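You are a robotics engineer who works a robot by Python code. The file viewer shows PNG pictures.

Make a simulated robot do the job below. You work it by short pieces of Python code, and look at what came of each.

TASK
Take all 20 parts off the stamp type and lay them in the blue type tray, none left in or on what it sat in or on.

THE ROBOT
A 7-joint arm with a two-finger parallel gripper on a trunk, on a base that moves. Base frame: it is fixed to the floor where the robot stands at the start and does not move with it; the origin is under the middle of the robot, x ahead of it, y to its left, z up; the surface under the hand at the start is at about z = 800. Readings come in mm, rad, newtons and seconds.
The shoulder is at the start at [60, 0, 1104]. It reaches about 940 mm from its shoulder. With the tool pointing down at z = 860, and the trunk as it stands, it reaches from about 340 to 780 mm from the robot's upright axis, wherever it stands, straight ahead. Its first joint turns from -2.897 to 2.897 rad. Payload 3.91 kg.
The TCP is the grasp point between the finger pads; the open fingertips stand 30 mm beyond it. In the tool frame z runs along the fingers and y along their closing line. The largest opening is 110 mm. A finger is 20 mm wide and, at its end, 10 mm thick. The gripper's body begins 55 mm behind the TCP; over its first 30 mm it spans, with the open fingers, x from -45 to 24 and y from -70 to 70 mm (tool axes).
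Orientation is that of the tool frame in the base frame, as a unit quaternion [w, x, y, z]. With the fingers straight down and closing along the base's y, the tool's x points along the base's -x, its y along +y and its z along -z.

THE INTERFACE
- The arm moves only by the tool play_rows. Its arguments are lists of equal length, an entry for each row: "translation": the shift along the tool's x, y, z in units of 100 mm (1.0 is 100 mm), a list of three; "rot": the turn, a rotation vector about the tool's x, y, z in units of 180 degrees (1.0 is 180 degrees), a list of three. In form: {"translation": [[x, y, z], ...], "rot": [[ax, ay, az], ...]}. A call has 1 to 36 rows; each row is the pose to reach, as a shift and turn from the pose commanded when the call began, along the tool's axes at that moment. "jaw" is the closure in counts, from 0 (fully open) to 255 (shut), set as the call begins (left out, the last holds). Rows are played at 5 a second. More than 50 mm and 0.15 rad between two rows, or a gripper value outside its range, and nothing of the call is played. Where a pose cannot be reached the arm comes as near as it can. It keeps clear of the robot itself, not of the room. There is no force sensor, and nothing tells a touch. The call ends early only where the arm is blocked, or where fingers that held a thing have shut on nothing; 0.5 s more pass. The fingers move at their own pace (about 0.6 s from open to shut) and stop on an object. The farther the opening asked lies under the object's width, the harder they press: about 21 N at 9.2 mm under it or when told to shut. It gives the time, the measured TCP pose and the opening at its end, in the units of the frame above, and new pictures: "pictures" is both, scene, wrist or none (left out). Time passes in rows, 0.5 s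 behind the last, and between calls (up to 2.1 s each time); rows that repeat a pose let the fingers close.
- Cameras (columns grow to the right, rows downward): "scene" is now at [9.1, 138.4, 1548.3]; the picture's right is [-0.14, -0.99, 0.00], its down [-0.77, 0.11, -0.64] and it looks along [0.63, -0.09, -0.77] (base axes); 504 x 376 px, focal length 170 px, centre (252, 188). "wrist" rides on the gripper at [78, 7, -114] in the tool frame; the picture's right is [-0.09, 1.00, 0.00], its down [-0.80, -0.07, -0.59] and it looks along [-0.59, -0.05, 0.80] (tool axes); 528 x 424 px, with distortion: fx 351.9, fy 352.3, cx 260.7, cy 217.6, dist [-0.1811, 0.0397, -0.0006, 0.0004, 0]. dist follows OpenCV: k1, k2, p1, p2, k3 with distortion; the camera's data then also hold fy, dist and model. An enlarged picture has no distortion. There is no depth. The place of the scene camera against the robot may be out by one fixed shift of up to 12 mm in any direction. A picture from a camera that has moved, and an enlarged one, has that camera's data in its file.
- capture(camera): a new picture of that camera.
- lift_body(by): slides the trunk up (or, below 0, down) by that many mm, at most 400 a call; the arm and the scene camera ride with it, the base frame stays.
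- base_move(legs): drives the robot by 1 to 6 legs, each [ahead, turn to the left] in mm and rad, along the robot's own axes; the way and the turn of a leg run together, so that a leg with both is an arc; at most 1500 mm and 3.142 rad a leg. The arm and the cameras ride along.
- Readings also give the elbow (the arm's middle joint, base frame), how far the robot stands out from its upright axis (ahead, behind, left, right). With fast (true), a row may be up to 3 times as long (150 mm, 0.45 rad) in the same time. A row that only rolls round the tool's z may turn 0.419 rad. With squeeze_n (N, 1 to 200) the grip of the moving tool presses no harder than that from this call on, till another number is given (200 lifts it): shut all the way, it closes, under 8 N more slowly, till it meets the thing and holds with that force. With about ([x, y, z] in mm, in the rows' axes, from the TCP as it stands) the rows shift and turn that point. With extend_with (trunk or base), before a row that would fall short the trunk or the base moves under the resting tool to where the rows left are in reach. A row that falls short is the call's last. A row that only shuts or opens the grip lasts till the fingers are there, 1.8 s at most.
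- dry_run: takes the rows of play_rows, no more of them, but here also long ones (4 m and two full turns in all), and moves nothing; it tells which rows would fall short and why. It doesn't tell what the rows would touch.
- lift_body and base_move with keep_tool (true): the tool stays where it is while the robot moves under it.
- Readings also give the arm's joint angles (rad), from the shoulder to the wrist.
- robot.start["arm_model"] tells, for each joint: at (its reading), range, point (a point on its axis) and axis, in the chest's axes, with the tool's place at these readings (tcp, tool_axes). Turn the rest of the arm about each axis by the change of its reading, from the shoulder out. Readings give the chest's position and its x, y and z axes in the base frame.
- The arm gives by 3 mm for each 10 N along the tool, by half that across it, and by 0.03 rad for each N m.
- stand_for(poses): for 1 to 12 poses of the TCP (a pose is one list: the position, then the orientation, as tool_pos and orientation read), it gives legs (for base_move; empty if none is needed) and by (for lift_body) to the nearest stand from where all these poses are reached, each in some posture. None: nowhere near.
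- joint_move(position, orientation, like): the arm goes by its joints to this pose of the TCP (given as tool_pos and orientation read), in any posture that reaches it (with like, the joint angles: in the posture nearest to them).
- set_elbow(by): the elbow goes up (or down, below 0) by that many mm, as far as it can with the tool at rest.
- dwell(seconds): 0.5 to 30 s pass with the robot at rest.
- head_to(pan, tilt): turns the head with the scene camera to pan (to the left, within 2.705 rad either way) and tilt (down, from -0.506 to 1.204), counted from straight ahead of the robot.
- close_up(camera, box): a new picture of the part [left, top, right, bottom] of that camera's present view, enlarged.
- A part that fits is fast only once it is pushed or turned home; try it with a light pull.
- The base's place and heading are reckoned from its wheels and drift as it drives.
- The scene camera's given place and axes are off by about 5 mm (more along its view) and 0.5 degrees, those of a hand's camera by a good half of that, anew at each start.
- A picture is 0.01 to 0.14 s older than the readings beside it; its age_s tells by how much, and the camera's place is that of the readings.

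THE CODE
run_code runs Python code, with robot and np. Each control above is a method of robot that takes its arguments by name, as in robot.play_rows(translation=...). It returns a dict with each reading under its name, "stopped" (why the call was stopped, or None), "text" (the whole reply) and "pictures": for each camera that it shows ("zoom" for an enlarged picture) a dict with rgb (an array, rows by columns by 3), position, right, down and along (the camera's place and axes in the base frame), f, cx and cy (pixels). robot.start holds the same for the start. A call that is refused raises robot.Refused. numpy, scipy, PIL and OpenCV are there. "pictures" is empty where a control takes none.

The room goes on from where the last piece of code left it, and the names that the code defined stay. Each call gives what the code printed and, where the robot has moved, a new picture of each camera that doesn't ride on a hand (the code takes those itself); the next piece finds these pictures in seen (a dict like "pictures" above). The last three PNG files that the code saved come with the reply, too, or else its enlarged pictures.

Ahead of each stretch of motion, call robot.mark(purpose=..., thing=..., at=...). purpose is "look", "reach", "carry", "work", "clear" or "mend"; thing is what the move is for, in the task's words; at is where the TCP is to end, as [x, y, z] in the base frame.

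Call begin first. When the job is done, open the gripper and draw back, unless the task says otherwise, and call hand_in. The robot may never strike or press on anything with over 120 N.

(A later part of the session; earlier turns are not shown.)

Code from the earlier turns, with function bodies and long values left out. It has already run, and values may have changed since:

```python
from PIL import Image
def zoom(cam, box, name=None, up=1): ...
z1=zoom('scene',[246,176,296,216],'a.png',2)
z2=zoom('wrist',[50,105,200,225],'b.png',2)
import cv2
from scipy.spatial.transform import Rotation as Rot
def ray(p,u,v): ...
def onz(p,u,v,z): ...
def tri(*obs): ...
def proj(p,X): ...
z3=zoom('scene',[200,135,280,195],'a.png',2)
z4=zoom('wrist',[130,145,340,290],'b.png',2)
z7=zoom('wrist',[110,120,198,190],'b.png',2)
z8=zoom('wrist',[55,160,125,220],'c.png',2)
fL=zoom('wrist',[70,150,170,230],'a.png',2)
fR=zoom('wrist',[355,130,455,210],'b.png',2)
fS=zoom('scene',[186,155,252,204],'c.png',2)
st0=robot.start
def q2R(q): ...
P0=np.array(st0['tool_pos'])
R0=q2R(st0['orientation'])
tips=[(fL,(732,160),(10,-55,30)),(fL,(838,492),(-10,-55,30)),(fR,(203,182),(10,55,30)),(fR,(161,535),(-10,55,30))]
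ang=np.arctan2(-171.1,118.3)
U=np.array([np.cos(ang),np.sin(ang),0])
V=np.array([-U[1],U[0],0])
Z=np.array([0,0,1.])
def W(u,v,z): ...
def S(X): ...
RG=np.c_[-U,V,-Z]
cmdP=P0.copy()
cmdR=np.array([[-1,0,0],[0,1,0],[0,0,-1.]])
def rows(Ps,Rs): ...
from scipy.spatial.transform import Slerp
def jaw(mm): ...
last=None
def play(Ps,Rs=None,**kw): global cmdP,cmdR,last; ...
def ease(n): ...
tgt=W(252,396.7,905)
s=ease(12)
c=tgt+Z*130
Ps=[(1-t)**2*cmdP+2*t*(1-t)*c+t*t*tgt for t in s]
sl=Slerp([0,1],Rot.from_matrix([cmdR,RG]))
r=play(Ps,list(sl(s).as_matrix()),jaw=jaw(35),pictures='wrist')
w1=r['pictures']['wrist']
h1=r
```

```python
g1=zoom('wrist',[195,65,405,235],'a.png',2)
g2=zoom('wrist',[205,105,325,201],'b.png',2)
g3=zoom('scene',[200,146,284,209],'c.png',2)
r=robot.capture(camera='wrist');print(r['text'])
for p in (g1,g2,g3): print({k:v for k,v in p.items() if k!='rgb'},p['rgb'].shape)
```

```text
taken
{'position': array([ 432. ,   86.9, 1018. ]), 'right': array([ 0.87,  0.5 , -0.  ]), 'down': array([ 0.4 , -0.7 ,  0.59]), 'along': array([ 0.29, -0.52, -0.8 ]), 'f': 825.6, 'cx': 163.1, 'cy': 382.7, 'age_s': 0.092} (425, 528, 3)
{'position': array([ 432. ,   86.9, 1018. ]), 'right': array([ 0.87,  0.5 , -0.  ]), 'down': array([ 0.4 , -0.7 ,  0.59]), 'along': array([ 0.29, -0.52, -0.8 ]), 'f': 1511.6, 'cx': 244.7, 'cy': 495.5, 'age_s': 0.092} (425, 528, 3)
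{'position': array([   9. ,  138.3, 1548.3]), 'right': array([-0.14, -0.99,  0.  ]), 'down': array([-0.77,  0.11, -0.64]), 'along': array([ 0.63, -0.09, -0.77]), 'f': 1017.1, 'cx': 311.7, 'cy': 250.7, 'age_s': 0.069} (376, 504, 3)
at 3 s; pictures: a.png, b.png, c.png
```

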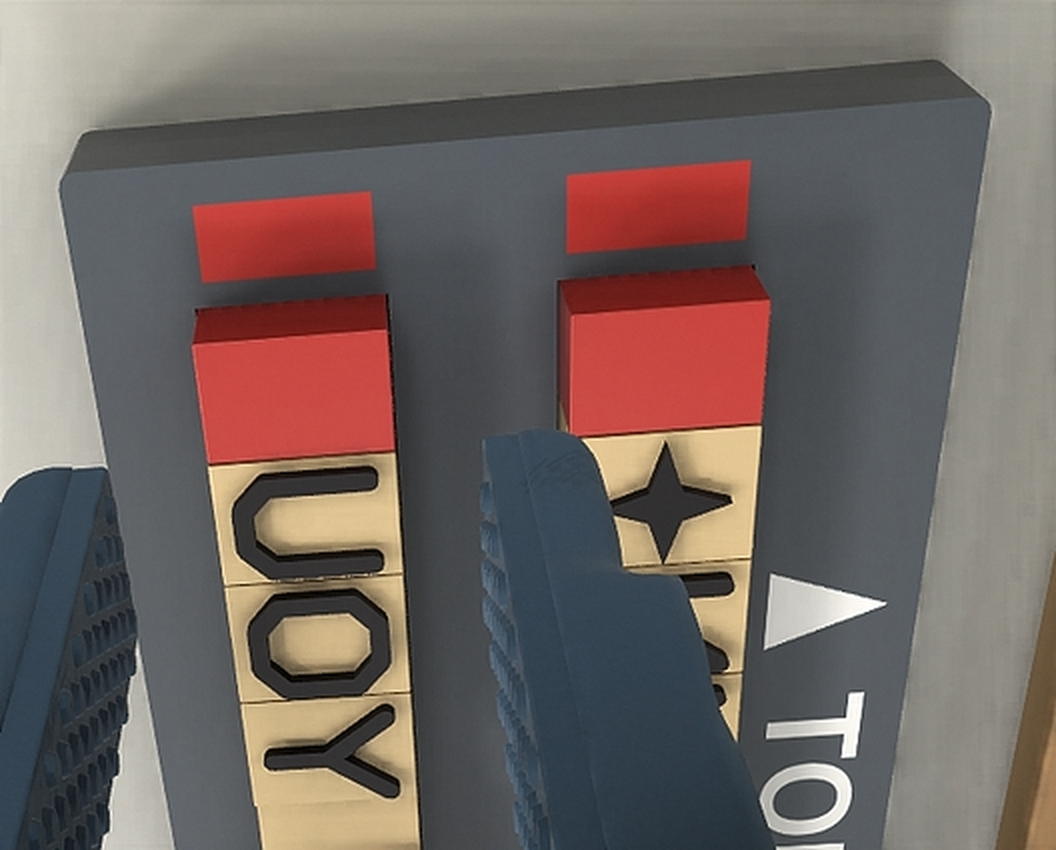

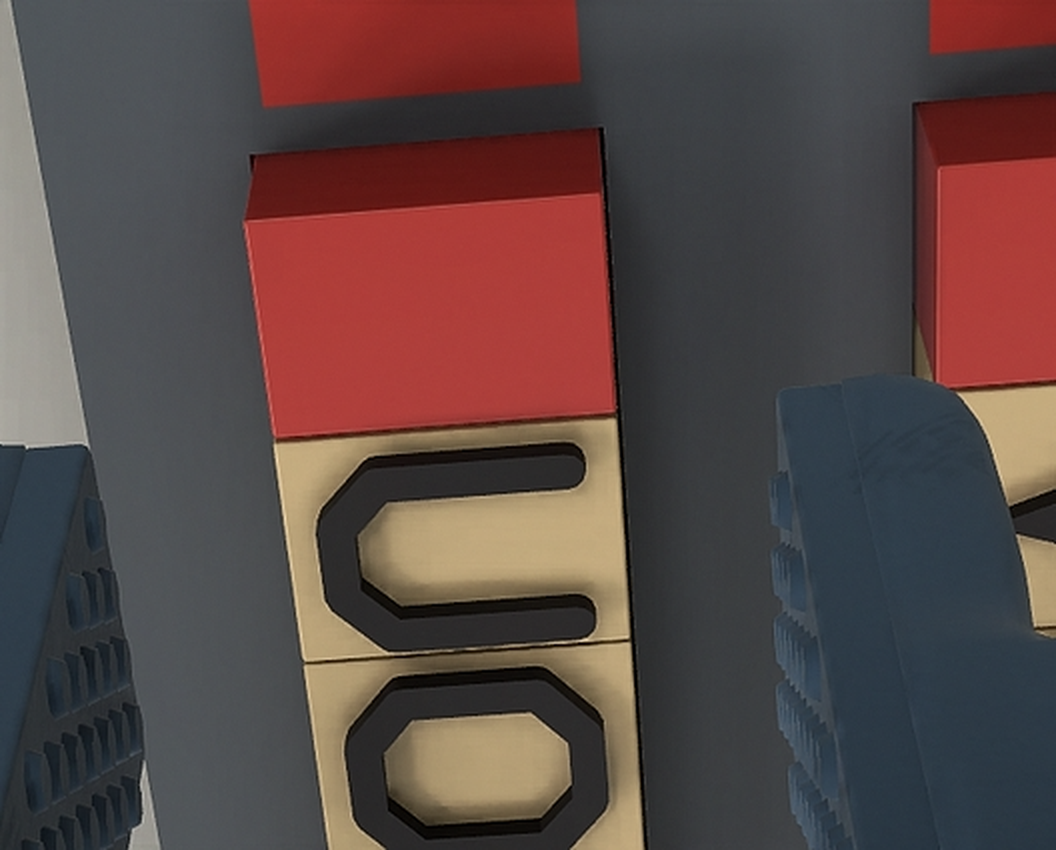

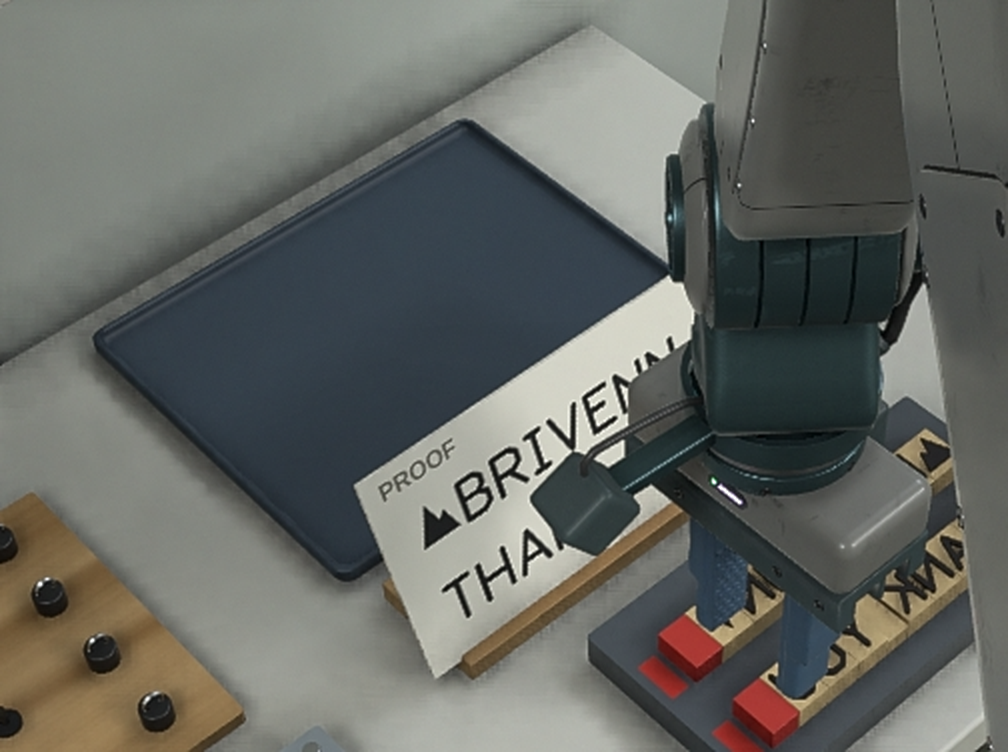

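```python
pp={'r2a':((298,252),(193,345)),'r2b':((455,398),(387,330)),'r2c':((371,473),(395,452)),'r2d':((211,333),(208,465)),
'r1a':((598,527),(571,314)),'r1b':((745,657),(770,299)),'r1c':((661,727),(761,423)),
'm2a':((400,153),(193,206)),'m2b':((544,287),(371,192)),'m2c':((496,335),(375,269)),'m2d':((351,202),(202,283)),
'm1a':((695,427),(567,175)),'m1b':((828,549),(751,160)),'m1c':((779,593),(747,239)),'m1d':((645,470),(567,253)),
'UO':((118,422),(225,587)),'OY':((22,514),(240,703)),'sN':((562,811),(752,558)),'A':((1012,678),(992,100)),'Ab':((1033,602),(940,59))}
for k,(a,b) in pp.items():
    X,e=tri((z7,a[0]/2,a[1]/2),(g1,b[0]/2,b[1]/2));print(k,S(X),round(e[0],2))
P1=np.array(h1['tool_pos']);R1=q2R(h1['orientation'])
def tooltip(p,u,v,P,R,z=30):
    o,d=ray(p,u,v);o=R.T@(o-P);d=R.T@d;return o+d*(z-o[2])/d[2]
for a in [(107,468),(483,438),(137,645)]: print(tooltip(g1,a[0]/2,a[1]/2,P1,R1))
for a in [(90,338),(465,117),(668,268),(343,578)]: print('tray',S(onz(g3,a[0]/2,a[1]/2,810)))
print('card', S(tri((g3,354/2,483/2),(z4,652/2,452/2))[0]),S(tri((g3,436/2,679/2),(z4,566/2,166/2))[0]))
for z in (880,900,920): print(z,S(onz(g3,354/2,483/2,z)),S(onz(z4,652/2,452/2,z)),S(onz(z3,756/2,396/2,z)))
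print(S(onz(g3,436/2,679/2,808)),S(onz(z4,566/2,166/2,808)),S(onz(z3,808/2,597/2,808)))
```

```text
r2a [244.24 383.55 838.76] 1.5
r2b [244.03 405.94 839.8 ] 1.7
r2c [257.25 405.65 843.15] 1.58
r2d [257.65 383.43 842.21] 1.22
r1a [245.44 427.38 836.88] 2.02
r1b [251.13 452.85 825.2 ] 2.18
r1c [268.11 453.3  823.38] 2.17
m2a [232.94 384.33 825.57] 1.52
m2b [233.48 405.35 824.59] 1.8
m2c [241.4  405.28 827.19] 1.98
m2d [241.31 384.37 827.22] 1.63
m1a [234.8  428.79 821.45] 2.1
m1b [237.6  451.73 814.8 ] 2.12
m1c [247.47 452.11 814.05] 2.2
m1d [243.92 428.74 821.6 ] 2.1
UO [272.34 383.48 845.72] 0.82
OY [287.55 383.45 849.15] 0.22
sN [288.02 453.6  822.72] 2.17
A [235.14 481.13 809.8 ] 1.94
Ab [234.62 480.34 791.18] 1.97
[  9.1  -21.02  30.  ]
[ 8.99 14.6  30.  ]
[-10.77 -21.3   30.  ]
tray [175.81 793.5  810.  ]
tray [423.9  797.41 810.  ]
tray [424.78 633.67 810.  ]
tray [176.97 586.72 810.  ]
card [163.83 543.19 924.67] [170.92 512.55 813.77]
880 [184.62 576.79 880.  ] [184.63 568.6  880.  ] [402.67 576.07 880.  ]
900 [175.84 562.1  900.  ] [174.78 556.91 900.  ] [387.37 561.41 900.  ]
920 [167.07 547.41 920.  ] [164.92 545.23 920.  ] [372.07 546.75 920.  ]
[173.81 516.05 808.  ] [172.46 514.58 808.  ] [382.09 516.8  808.  ]
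at 3 s; pictures: none, as the robot has not moved
```

```python
def camR(p): return np.c_[p['right'],p['down'],p['along']]
Rc=R1.T@camR(w1); tc=R1.T@(w1['position']-P1)
print(Rc.round(4)*100,tc, (R0.T@camR(fL))*100)
def toolpose(p):
    R=camR(p)@Rc.T; R=Rot.from_matrix(R).as_matrix(); return p['position']-R@tc,R
Pg,Rg=toolpose(g1);print(S(Pg),Rot.from_matrix(RG.T@Rg).as_rotvec()*1000)
for a in [(107,468),(483,438),(137,645)]: print(tooltip(g1,a[0]/2,a[1]/2,Pg,Rg))
from scipy.optimize import least_squares
obs=[]
for k,(a,b) in pp.items(): obs+= [(k,z7,'w',a),(k,g1,'w',b)]
sc={'r2a':(381,590),'r2b':(320,538),'r2c':(364,503),'r2d':(424,555),'r1a':(262,486),'r1b':(203,437),'r1c':(245,404),'m2a':(345,641),'m2b':(287,591),'m2c':(313,571),'m2d':(369,620),
'm1a':(225,536),'m1b':(170,488),'m1c':(195,470),'m1d':(249,517),'A':(91,437),'Ab':(92,476),'T':(804,243),'C':(876,265)}
for k,a in sc.items(): obs.append((k,z1,'s',a))
obs+=[('T',z8,'w',(205,669)),('C',z8,'w',(54,612)),('cTL',g3,'s',(354,483)),('cTL',z4,'w',(652,452)),('cBL',g3,'s',(436,679)),('cBL',z4,'w',(566,166)),('cBR',z3,'s',(808,597)),('cBR',z4,'w',(100,517))]
ft=[(fL,'w',(735,158),(10,-55,30),fL),(fL,'w',(839,494),(-10,-55,30),fL),(fR,'w',(201,180),(10,55,30),fL),(fR,'w',(160,537),(-10,55,30),fL),
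(g1,'w',(108,467),(10,-17.55,30),g1),(g1,'w',(482,437),(10,17.55,30),g1),(g1,'w',(137,645),(-10,-17.55,30),g1),
(fS,'s',(270,611),(10,55,30),fL),(fS,'s',(277,545),(-10,55,30),fL),(fS,'s',(802,549),(10,-55,30),fL)]
def corr(p,kind,c):
    q=dict(p);R=camR(p);d=c[:6] if kind=='w' else c[6:12]
    q['position']=p['position']+R@d[:3];R2=R@Rot.from_rotvec(d[3:]/1000).as_matrix()
    q['right'],q['down'],q['along']=R2.T;return q
def fit(obs,ft,planes):
    names=sorted({o[0] for o in obs})
    X0=np.array([tri(*[(o[1],o[3][0]/2,o[3][1]/2) for o in obs if o[0]==n])[0] for n in names])
    def res(x):
        c=x[:12];X=dict(zip(names,x[12:].reshape(-1,3)));r=[]
        for k,p,kind,a in obs: r+=list((proj(corr(p,kind,c),X[k])[0]-np.array(a)/2)/1.2)
        for p,kind,a,t,pw in ft:
            P,R=toolpose(pw); r+=list((proj(corr(p,kind,c),P+R@np.array(t))[0]-np.array(a)/2)/(p['f']/400 if kind=='w' else 2.5))
        r+=list(c/np.array([2,2,3,4,4,4,7,7,9,7,7,7]))
        for pl in planes:
            zz=np.array([X[k][2] for k in pl]);r+=list((zz-zz.mean())/0.2)
        return np.array(r)
    s=least_squares(res,np.r_[np.zeros(12),X0.ravel()])
    cov=np.linalg.inv(s.jac.T@s.jac);sd=np.sqrt(np.diag(cov))
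    print('cal',s.x[:12],'\nsd',sd[:12],'rms',np.sqrt((s.fun**2).mean()))
    for n,X,e in zip(names,s.x[12:].reshape(-1,3),sd[12:].reshape(-1,3)): print(n,S(X),e)
    return s.x[:12]
planes=[['r2a','r2b','r2c','r2d','r1a','r1b','r1c'],['UO','OY','sN','T'],['m2a','m2b','m2c','m2d','m1a','m1b','m1c','m1d','A','C']]
cal=fit(obs,ft,planes)
```

```text
[[ -8.93 -80.07 -59.24]
 [ 99.6   -7.22  -5.24]
 [ -0.08 -59.47  80.4 ]] [  77.43    5.85 -112.7 ] [[ -8.68 -80.1  -59.23]
 [ 99.62  -7.1   -4.99]
 [ -0.21 -59.45  80.41]]
[251.46 398.51 905.2 ] [ 5.4   1.69 -2.77]
[  9.1  -21.02  30.  ]
[ 8.99 14.6  30.  ]
[-10.77 -21.3   30.  ]
cal [ 4.45 -0.   -3.1   2.05 -6.53 -3.65 -4.34  1.66 -1.98 -2.38  5.17  8.07] 
sd [0.23 0.28 0.56 1.43 0.98 2.14 2.25 1.9  2.39 2.4  2.73 2.84] rms 0.47070860947587195
A [231.05 480.25 816.97] [0.55 0.38 1.01]
Ab [230.68 479.49 798.4 ] [0.88 0.42 1.79]
C [440.38 368.6  816.99] [0.59 0.78 1.01]
OY [300.83 383.77 829.58] [0.54 0.81 1.42]
T [421.56 383.36 829.58] [0.85 1.06 1.42]
UO [281.86 383.87 829.57] [0.49 0.74 1.42]
cBL [171.76 514.65 805.78] [3.96 0.87 6.91]
cBR [379.1  512.17 808.99] [4.   2.19 5.01]
cTL [168.31 551.52 909.98] [6.43 0.74 8.23]
m1a [235.58 430.63 816.98] [0.42 0.38 1.01]
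m1b [235.57 452.56 816.97] [0.47 0.38 1.01]
m1c [245.09 452.72 816.95] [0.48 0.4  1.01]
m1d [245.   430.6  816.97] [0.42 0.4  1.01]
m2a [235.54 384.88 816.96] [0.32 0.41 1.01]
m2b [235.61 406.75 816.96] [0.36 0.39 1.01]
m2c [245.1  406.83 816.96] [0.37 0.41 1.01]
m2d [245.04 384.93 816.97] [0.32 0.43 1.01]
r1a [248.6  429.9  828.49] [0.45 0.43 1.07]
r1b [248.55 453.44 828.46] [0.52 0.42 1.07]
r1c [264.49 453.45 828.46] [0.54 0.46 1.07]
r2a [248.4  384.14 828.47] [0.34 0.46 1.06]
r2b [248.64 407.71 828.46] [0.39 0.44 1.07]
r2c [264.65 407.62 828.44] [0.42 0.49 1.07]
r2d [264.53 383.93 828.49] [0.36 0.5  1.07]
sN [283.07 453.34 829.58] [0.76 0.64 1.43]
at 3 s; pictures: none, as the robot has not moved
```

```python
tc=np.array([77.3,7.2,-113.0]);Rc=Rot.from_matrix([R1.T@camR(w1),R0.T@camR(fL)]).mean().as_matrix()
def fit(obs,ft,planes,show=True):
    names=sorted({o[0] for o in obs})
    views=sorted({tuple(o[1]['position']) for o in obs if o[2]=='w'});nv=len(views);n0=12+6*nv
    X0=np.array([tri(*[(o[1],o[3][0]/2,o[3][1]/2) for o in obs if o[0]==n])[0] for n in names])
    def res(x):
        c=x[:12];dv=dict(zip(views,x[12:n0].reshape(-1,6)));X=dict(zip(names,x[n0:].reshape(-1,3)));r=[]
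        for k,p,kind,a in obs:
            cc=c+np.r_[dv[tuple(p['position'])],np.zeros(6)] if kind=='w' else c
            r+=list((proj(corr(p,kind,cc),X[k])[0]-np.array(a)/2)/1.0)
        for p,kind,a,t,pw in ft:
            P,R=toolpose(pw); r+=list((proj(corr(p,kind,c),P+R@np.array(t))[0]-np.array(a)/2)/(p['f']/400 if kind=='w' else 3))
        r+=list(c/np.array([2,2,3,4,4,4,7,7,9,7,7,7]))
        r+=list((x[12:n0].reshape(-1,6)/np.array([.6,.6,.6,1,1,1])).ravel())
        for pl in planes:
            zz=np.array([X[k][2] for k in pl]);r+=list((zz-zz.mean())/0.2)
        return np.array(r)
    s=least_squares(res,np.r_[np.zeros(n0),X0.ravel()])
    cov=np.linalg.inv(s.jac.T@s.jac);sd=np.sqrt(np.diag(cov))
    print('cal',s.x[:n0],'\nsd',sd[:12],'rms',np.sqrt((s.fun**2).mean()))
    for n,X,e in zip(names,s.x[n0:].reshape(-1,3),sd[n0:].reshape(-1,3)): print(n,S(X),e)
    return s.x[:12]
cal=fit(obs,ft,planes)
print(S(toolpose(g1)[0]),toolpose(fL)[0])
for a in [(90,338),(465,117),(668,268),(343,578)]: print('tray',S(onz(corr(g3,'s',cal),a[0]/2,a[1]/2,810)))
def ortho(p,kind,u0,u1,v0,v1,z,sc=5,step=10):
    q=corr(p,kind,cal)
    uu,vv=np.meshgrid(np.arange(u0,u1,1/sc),np.arange(v1,v0,-1/sc))
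    X=uu[...,None]*U+vv[...,None]*V+z*Z
    m=proj(q,X.reshape(-1,3)).reshape(*uu.shape,2).astype(np.float32)
    im=cv2.remap(p['rgb'],m[...,0],m[...,1],cv2.INTER_CUBIC)
    for u in range(int(np.ceil(u0/step)*step),int(u1),step):
        x=int((u-u0)*sc);cv2.line(im,(x,0),(x,10),(0,255,0),1);cv2.putText(im,str(u),(x-12,22),0,.4,(0,255,0),1)
    for v in range(int(np.ceil(v0/step)*step),int(v1),step):
        y=int((v1-v)*sc);cv2.line(im,(0,y),(10,y),(0,255,0),1);cv2.putText(im,str(v),(12,y+4),0,.4,(0,255,0),1)
    return im
Image.fromarray(np.vstack([ortho(z1,'s',225,445,370,470,830),ortho(z2,'w',225,445,370,470,830)])).save('a.png')
Image.fromarray(np.vstack([ortho(z8,'w',225,445,370,470,830),ortho(g1,'w',225,445,370,470,830)])).save('b.png')
```

```text
cal [ 2.13 -0.09 -2.79  2.36 -2.15 -1.97 -2.    1.69  0.81 -3.06  2.93  9.25 -0.4  -0.11 -0.07  0.22 -0.52  0.06  0.46 -0.09 -0.18  0.04  0.31 -0.11] 
sd [0.43 0.42 0.56 2.33 2.33 2.3  2.39 2.08 2.64 2.74 3.05 2.8 ] rms 0.4446364566376308
A [230.54 479.21 817.79] [0.87 0.71 1.33]
Ab [230.15 478.51 799.28] [1.07 0.74 1.86]
C [438.29 368.11 817.79] [1.06 1.39 1.33]
OY [300.19 383.12 829.95] [0.84 1.04 1.56]
T [420.05 382.78 829.94] [1.15 1.41 1.56]
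UO [281.31 383.19 829.93] [0.79 0.98 1.56]
cBL [171.56 513.55 806.63] [3.42 0.92 5.92]
cBR [377.95 511.12 809.45] [3.51 2.03 4.35]
cTL [168.18 549.76 911.07] [5.56 0.77 7.09]
m1a [235.05 429.74 817.8 ] [0.76 0.73 1.33]
m1b [235.04 451.6  817.78] [0.81 0.72 1.33]
m1c [244.52 451.77 817.76] [0.83 0.74 1.33]
m1d [244.42 429.72 817.78] [0.78 0.75 1.33]
m2a [235.01 384.2  817.77] [0.68 0.77 1.32]
m2b [235.08 405.97 817.77] [0.72 0.75 1.33]
m2c [244.52 406.05 817.77] [0.73 0.77 1.33]
m2d [244.46 384.25 817.79] [0.7  0.79 1.32]
r1a [247.98 428.98 829.34] [0.79 0.76 1.34]
r1b [247.94 452.43 829.3 ] [0.85 0.74 1.34]
r1c [263.81 452.45 829.3 ] [0.88 0.78 1.35]
r2a [247.77 383.43 829.32] [0.7  0.81 1.34]
r2b [248.02 406.89 829.31] [0.74 0.78 1.34]
r2c [263.94 406.81 829.28] [0.77 0.83 1.34]
r2d [263.8  383.24 829.34] [0.72 0.85 1.34]
sN [282.58 452.46 829.94] [1.01 0.87 1.57]
[251.34 396.99 904.92] [ 365.7   191.54 1140.7 ]
tray [175.53 789.04 810.  ]
tray [421.82 789.59 810.  ]
tray [421.2  626.73 810.  ]
tray [174.82 583.05 810.  ]
at 3 s; pictures: a.png, b.png
```

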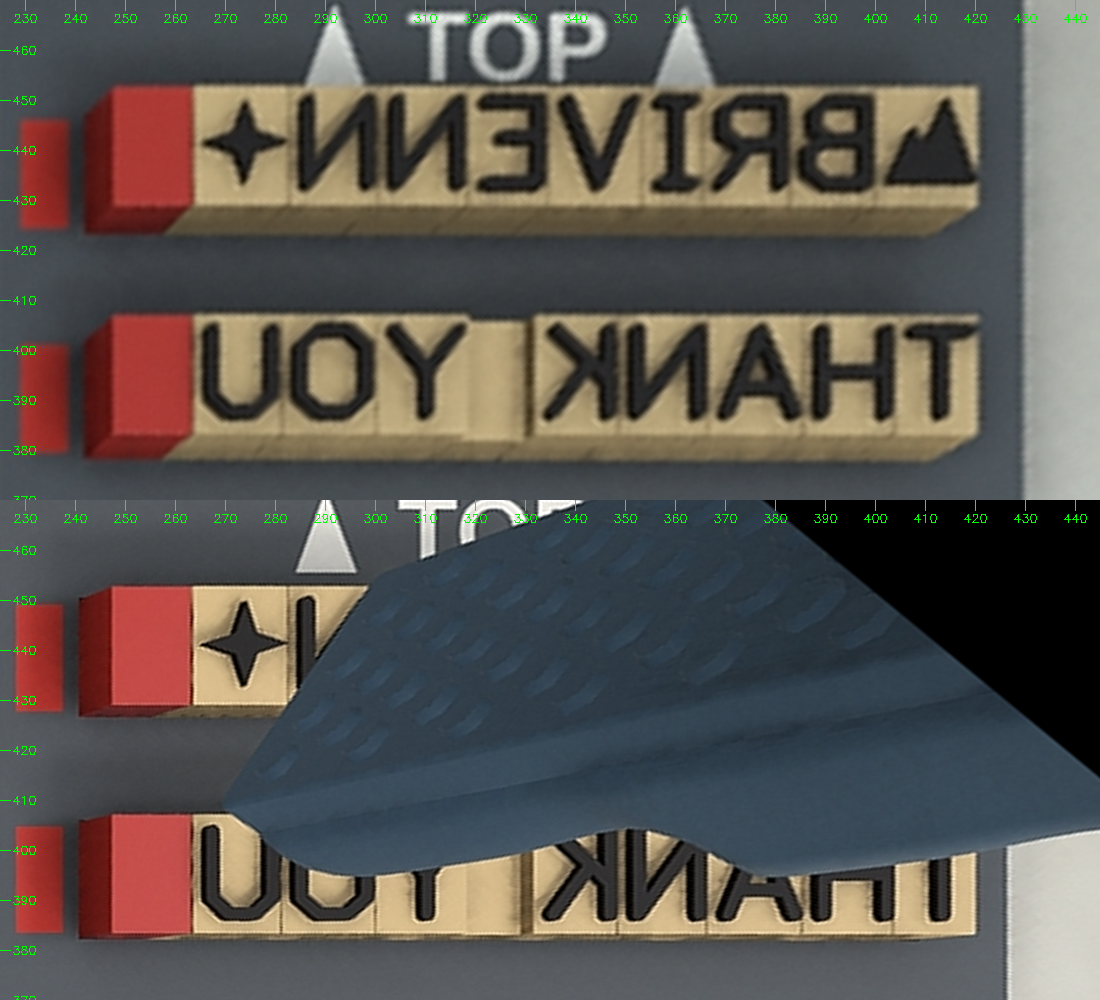

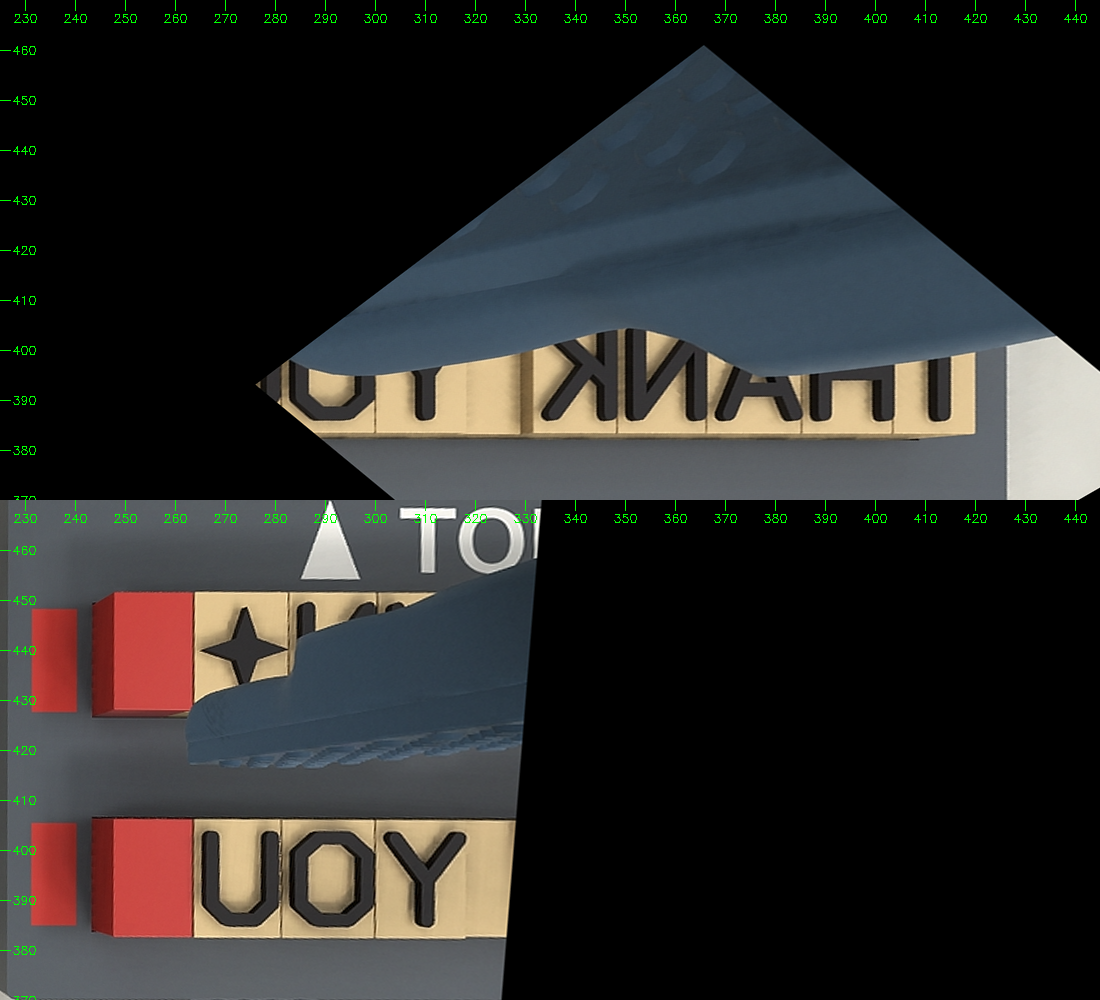

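```python
tgt=W(252,394.4,851.5)
robot.mark(purpose='reach',thing='red end block of the near row',at=tgt.tolist())
p0=cmdP.copy()
r=play([p0+(tgt-p0)*t for t in ease(5)])
k1=zoom('wrist',[190,120,330,232],'a.png',2)
k2=zoom('scene',[240,170,296,216],'b.png',2)
print(S(toolpose(k1)[0]))
Image.fromarray(ortho(k1,'w',225,325,370,420,830,sc=10)).save('c.png')
```

```text
t 4.3 uvz [252.01 394.73 850.7 ] err [ 0.01  0.33 -0.8 ] rot [ 3.6  2.6 -3.7] gap 35.1 n 5
[250.   395.58 851.1 ]
at 4 s; pictures: scene, a.png, b.png, c.png
```

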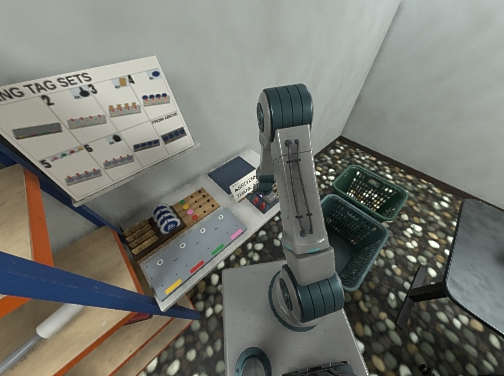

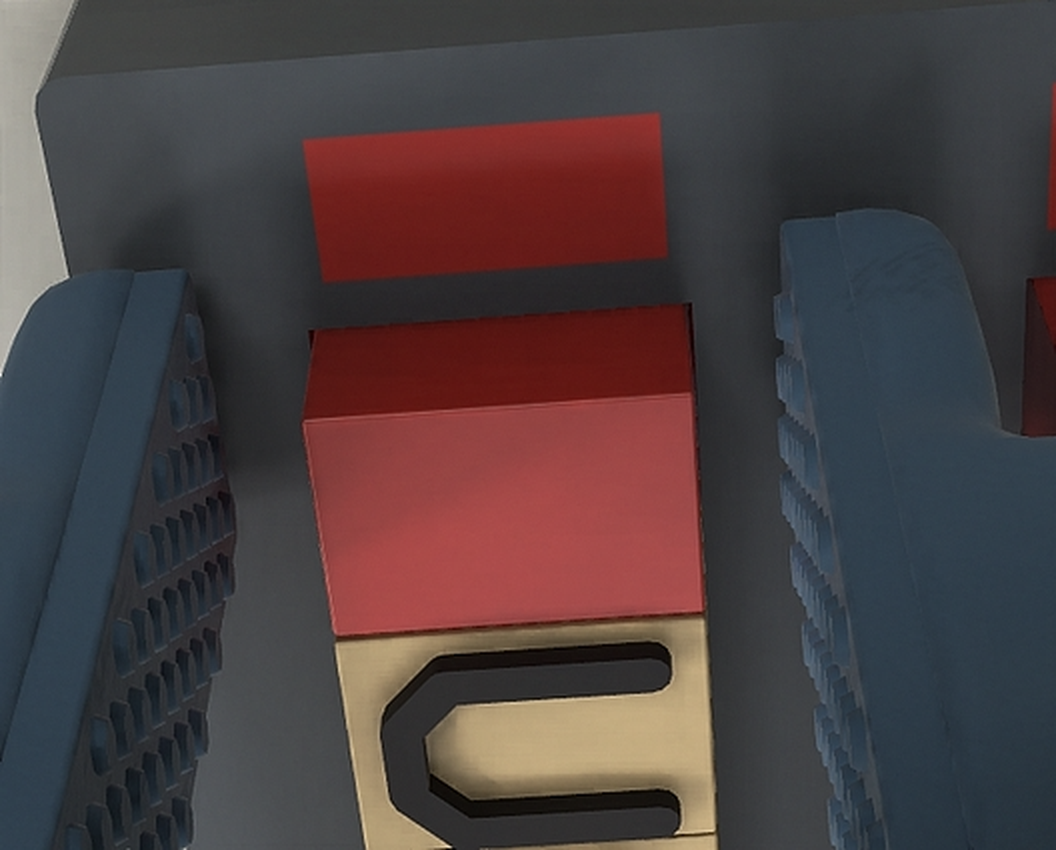

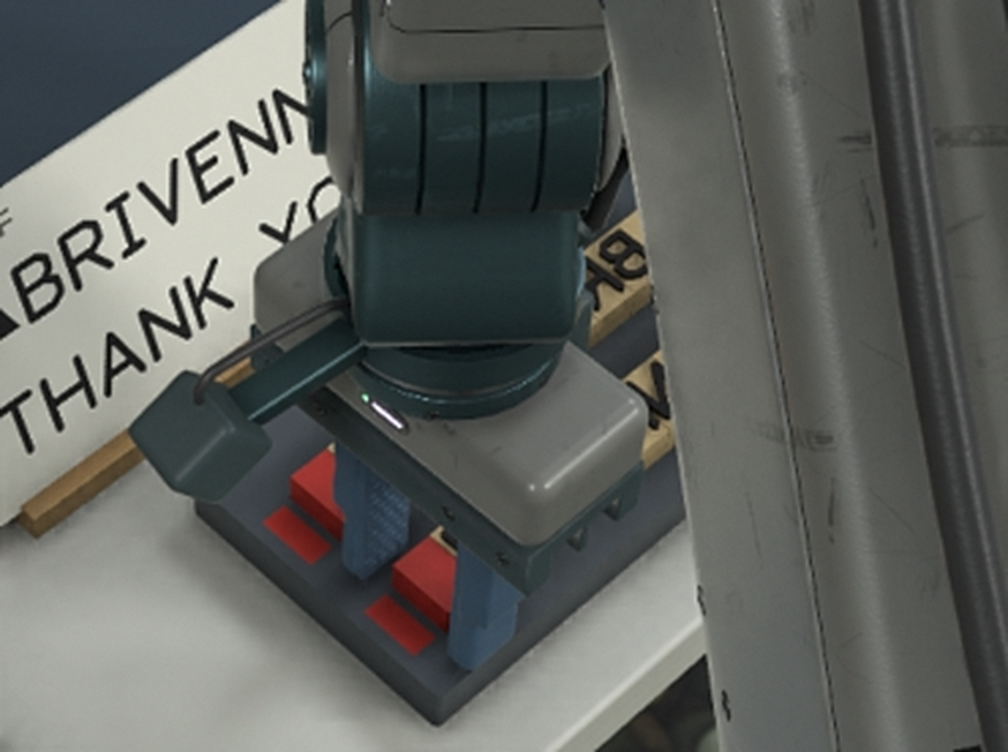

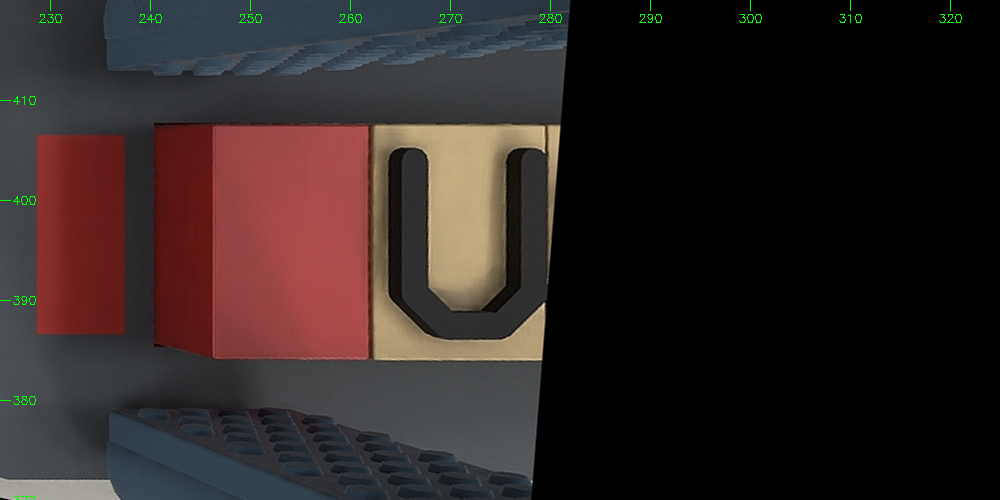

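```python
def atcmd(p,P=None,R=None):
    P=cmdP if P is None else P;R=cmdR if R is None else R
    q=dict(p);q['position']=P+R@tc;q['right'],q['down'],q['along']=(R@Rc).T;return q
g1c=atcmd(g1,W(252,396.7,905),RG);k1c=atcmd(k1)
obs2=[(k,g1c if p is g1 else p,kind,a) for k,p,kind,a in obs]
for k,a in {'r2a':(303,420),'r2b':(691,393),'r2c':(703,611),'r2d':(335,636),'m2a':(303,141),'m2b':(660,113),'m2c':(668,257),'m2d':(323,283)}.items(): obs2.append((k,k1c,'w',a))
cal2=fit(obs2,ft,planes)
sp=seen['scene'];q=corr(sp,'s',cal2)
def onv(p,a,b,v):
    o,d=ray(p,a,b);return o+d*(v-o@V)/(d@V)
for a in [(194,141),(199,146),(159,56),(73,203)]:
    print(a,[S(onv(q,*a,v)) for v in (700,760,810)])
print(S(onz(corr(g3,'s',cal2),590/2,25/2,800)))
zoom('scene',[130,40,300,200],'a.png',2);
```

```text
cal [ 2.38 -0.42 -2.86  0.35 -3.56 -2.27 -2.79  2.59 -0.51 -1.37  4.8   9.51 -0.51 -0.17 -0.13  0.19 -0.71  0.44  0.26 -0.06 -0.29  0.02  0.12 -0.02
  0.33 -0.1   0.1  -0.03  0.29 -0.5 ] 
sd [0.4  0.39 0.56 2.19 2.15 2.29 2.35 2.05 2.54 2.6  2.92 2.78] rms 0.4556529912857659
A [231.94 479.47 817.18] [0.71 0.58 1.12]
Ab [231.67 478.89 798.4 ] [0.95 0.61 1.73]
C [440.42 367.85 817.19] [0.89 1.17 1.13]
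OY [301.36 382.97 829.74] [0.7  0.92 1.42]
T [421.74 382.55 829.72] [1.01 1.25 1.42]
UO [282.42 383.07 829.72] [0.66 0.86 1.42]
cBL [172.76 513.86 806.05] [3.4  0.85 5.89]
cBR [379.85 511.33 809.02] [3.47 1.97 4.3 ]
cTL [169.1  549.99 910.9 ] [5.58 0.72 7.09]
m1a [236.35 429.83 817.19] [0.6  0.6  1.12]
m1b [236.39 451.76 817.17] [0.65 0.59 1.12]
m1c [245.91 451.92 817.15] [0.66 0.61 1.13]
m1d [245.76 429.8  817.17] [0.62 0.62 1.12]
m2a [236.21 384.22 817.16] [0.5  0.62 1.12]
m2b [236.32 406.07 817.16] [0.54 0.59 1.12]
m2c [245.86 406.06 817.17] [0.56 0.61 1.12]
m2d [245.75 384.19 817.19] [0.52 0.64 1.12]
r1a [249.23 429.01 828.9 ] [0.62 0.62 1.1 ]
r1b [249.25 452.52 828.86] [0.67 0.61 1.1 ]
r1c [265.18 452.53 828.85] [0.69 0.64 1.1 ]
r2a [248.97 383.33 828.89] [0.52 0.66 1.09]
r2b [249.21 406.81 828.87] [0.57 0.62 1.1 ]
r2c [265.07 406.74 828.83] [0.6  0.67 1.1 ]
r2d [264.9  383.13 828.89] [0.54 0.71 1.09]
sN [283.9  452.48 829.72] [0.87 0.76 1.43]
(194, 141) [array([ 125.05,  700.  , 1116.8 ]), array([ 148.25,  760.  , 1074.72]), array([ 167.58,  810.  , 1039.65])]
(199, 146) [array([ 140.12,  700.  , 1083.46]), array([ 164.79,  760.  , 1038.12]), array([ 185.36,  810.  , 1000.33])]
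(159, 56) [array([ 101.49,  700.  , 1411.73]), array([ 122.39,  760.  , 1398.49]), array([ 139.8 ,  810.  , 1387.46])]
(73, 203) [array([-318.89,  700.  , 1099.06]), array([-339.1 ,  760.  , 1055.24]), array([-355.95,  810.  , 1018.73])]
[538.46 812.7  800.  ]
at 4 s; pictures: a.png
```

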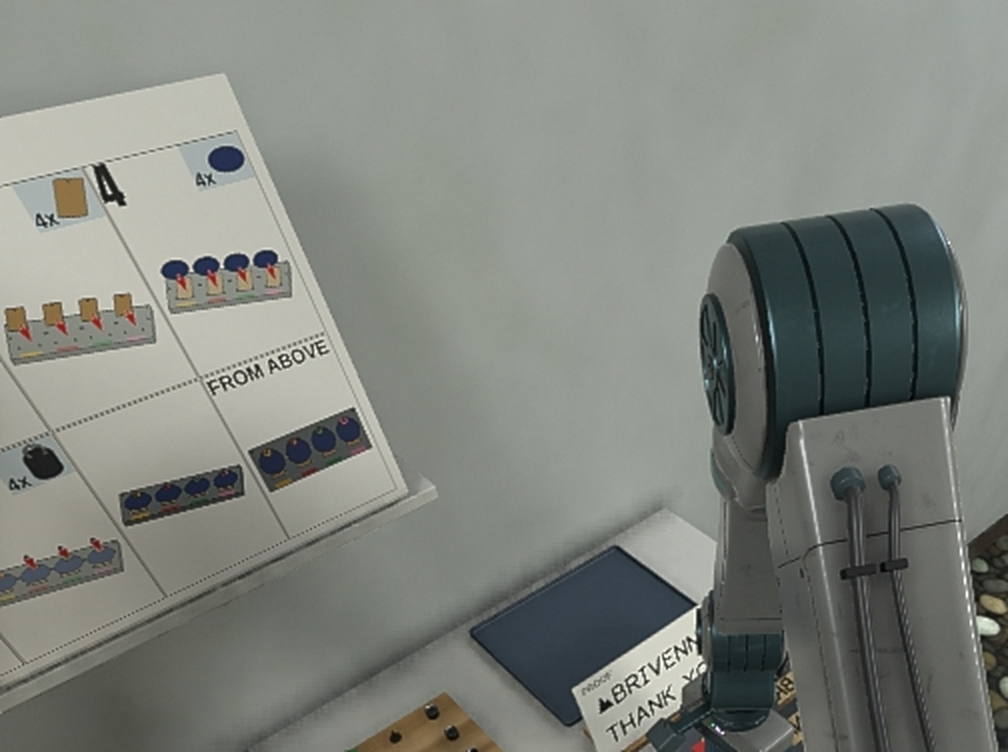

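```python
r=play([cmdP],jaw=255)
tgt=cmdP+Z*30
robot.mark(purpose='work',thing='red end block of the near row',at=tgt.tolist())
p0=cmdP.copy()
r=play([p0+Z*d for d in (2,6,11,17,24,30)])
k3=zoom('wrist',[170,90,370,250],'a.png',2)
k4=zoom('scene',[240,170,296,216],'b.png',2)
```

```text
t 4.9 uvz [251.9  394.93 850.9 ] err [-0.1   0.53 -0.6 ] rot [ 3.6  2.6 -3.7] gap 23.1 n 1
t 6.5 uvz [252.58 393.97 882.3 ] err [ 0.58 -0.43  0.8 ] rot [ 3.6  2.6 -3.7] gap 23.1 n 6
at 7 s; pictures: scene, a.png, b.png
```

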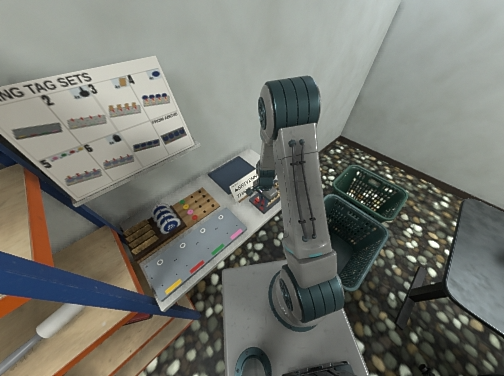

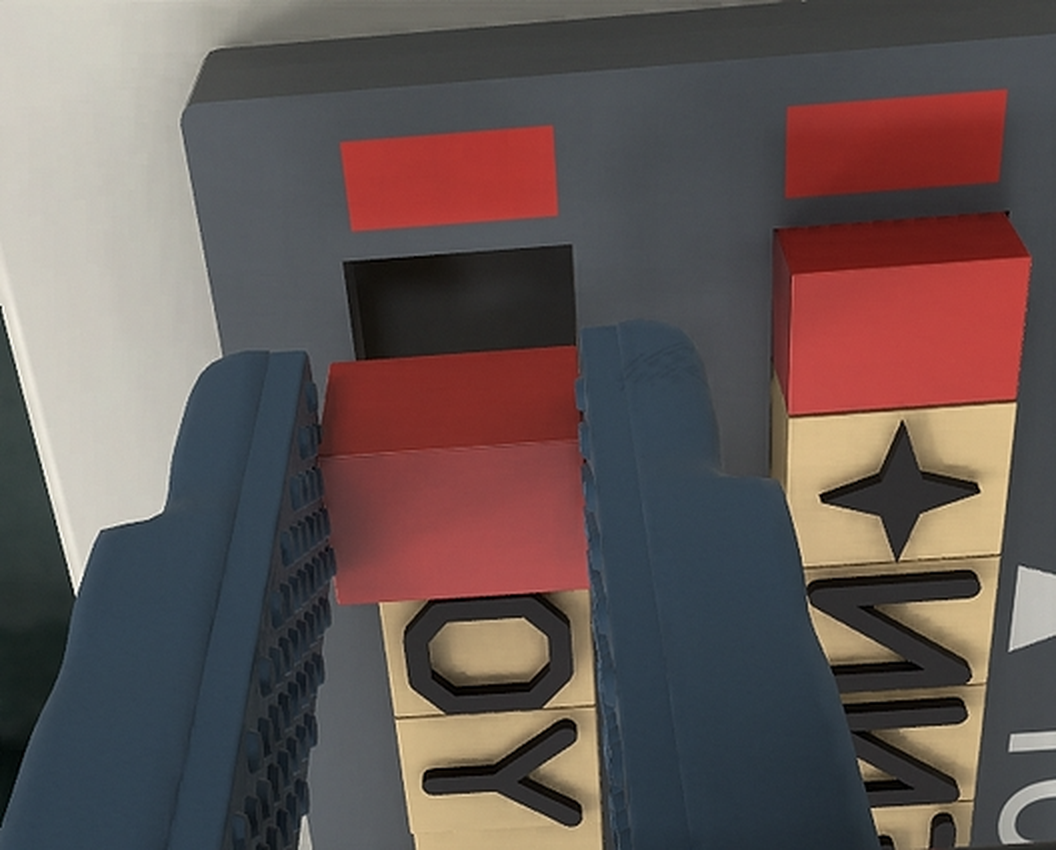

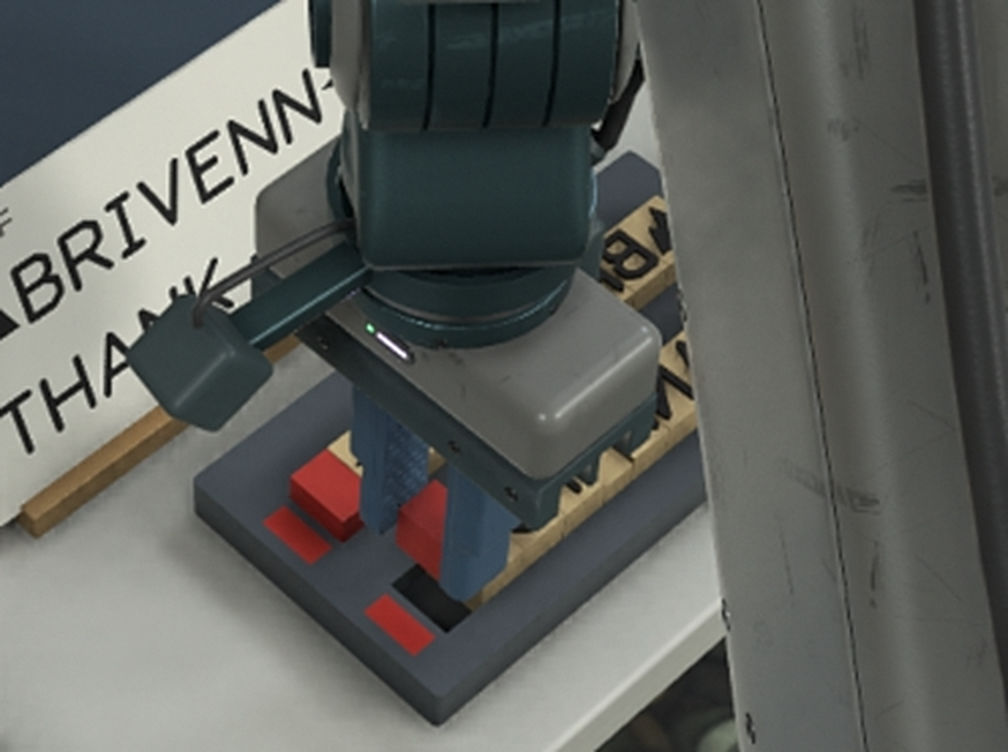

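```python
cal=(cal+cal2)/2
def onu(p,a,b,u):
    o,d=ray(p,a,b);return o+d*(u-o@U)/(d@U)
q=corr(atcmd(k3),'w',cal)
t=S(onz(q,450/2,449.5/2,859.1));print('top',t,'bottom',S(onu(q,453/2,354.5/2,t[0])))
q=corr(k4,'s',cal)
t=S(onz(q,397/2,511/2,859.1));print('top',t,'bottom',S(onu(q,398/2,546/2,t[0])))
def timed(pts,vmax=46,a0=7,a1=7,v0=0,v1=0):
    # rows along a dense path; speeds in mm per row
    pts=np.array(pts);s=np.r_[0,np.cumsum(np.linalg.norm(np.diff(pts,axis=0),axis=1))];L=s[-1]
    ss=np.linspace(0,L,2001);m=(ss[1:]+ss[:-1])/2
    v=np.minimum(vmax,np.minimum(np.sqrt(v0**2+2*a0*m),np.sqrt(v1**2+2*a1*(L-m))))
    T=np.r_[0,np.cumsum(np.diff(ss)/v)];n=int(np.ceil(T[-1]))
    si=np.interp(np.arange(1,n+1)*T[-1]/n,T,ss)
    return list(np.c_[[np.interp(si,s,pts[:,k]) for k in range(3)]].T)
ZTOP=992
def arch(A,B,za,zb,vc=548):
    # A,B in (u,v,z): straight up to za, over the card's top edge (v=vc) at ZTOP, straight down from zb
    A=np.array(A,float);B=np.array(B,float)
    f=(vc-A[1])/(B[1]-A[1]);M=A+(B-A)*f;M[2]=ZTOP
    A1=np.r_[A[:2],za];B1=np.r_[B[:2],zb]
    t=np.linspace(0,1,60)[:,None]
    def bz(a,c,b,k=0.72): 
        c1=a+(c-a)*k;c2=b+(c-b)*k
        return (1-t)**3*a+3*t*(1-t)**2*c1+3*t*t*(1-t)*c2+t**3*b
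    pts=np.vstack([A,bz(A1,np.r_[A[:2],ZTOP],M),bz(M,np.r_[B[:2],ZTOP],B1)[1:],B])
    return [W(*p) for p in pts]
B=(388,640,885)
Ps=timed(arch(S(cmdP),B,885,905),a0=12,a1=9)
print(S(np.array(Ps)))
print(robot.dry_run(**rows(Ps,[RG]*len(Ps)))['text'])
```

```text
top [249.03 394.6  859.1 ] bottom [249.03 394.62 840.54]
top [248.03 406.16 859.1 ] bottom [248.03 404.77 841.98]
[[252.01 394.43 887.69]
 [252.61 395.49 904.85]
 [256.18 401.96 932.02]
 [267.95 423.2  962.33]
 [287.18 457.93 981.02]
 [308.17 495.83 989.12]
 [329.49 534.35 991.83]
 [350.85 572.9  990.6 ]
 [371.2  609.65 979.02]
 [383.72 632.28 952.29]
 [387.49 639.08 923.93]
 [388.   640.   902.71]
 [388.   640.   889.72]
 [388.   640.   885.  ]]
every row is in reach
at 7 s; pictures: scene
```

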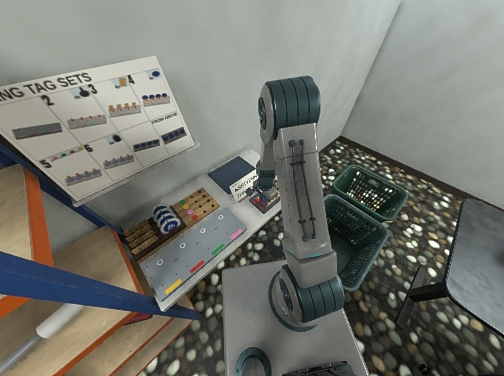

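```python
ZTOP=987
B=(392,640,882)
Ps=timed(arch(S(cmdP),B,885,905),a0=12,a1=9)
robot.mark(purpose='carry',thing='red end block to the blue type tray',at=W(392,640,845).tolist())
r=play(Ps,pictures='wrist');print(r['text'])
w2=atcmd(r['pictures']['wrist']);Image.fromarray(w2['rgb']).resize((1056,848),Image.LANCZOS).save('a.png')
k5=zoom('scene',[200,136,290,204],'b.png',2)
```

```text
t 9.7 uvz [392.41 639.64 881.9 ] err [ 0.41 -0.36 -0.1 ] rot [ 3.6  2.6 -3.7] gap 23.1 n 14
time_s: 9.7
tool_pos: [749.3, 41.0, 881.9]
orientation: [-0.002, 0.463, 0.887, -0.001]
finger_gap: 23.1
joint angles: [-0.12, 1.175, -0.145, 0.887, 0.15, 1.093, 0.956]
elbow: [423.9, 38.1, 1216.1]
joints allow a turn about the tool's z of: [2.269, -4.363]
trunk travel left (down, up): [-549.0, 61.0]
robot x, y, heading: [0.1, 1.6, -0.002]
stands out: [810.0, 258.0, 258.0, 258.0]
chest position: [-0.5, 0.1, 1104.1]
chest axes: [[1.0, 0.0, -0.0001], [0.0, 1.0, -0.0001], [0.0001, 0.0001, 1.0]]
head pan, tilt: [-0.136, 0.883]
at 10 s; pictures: scene, a.png, b.png
```

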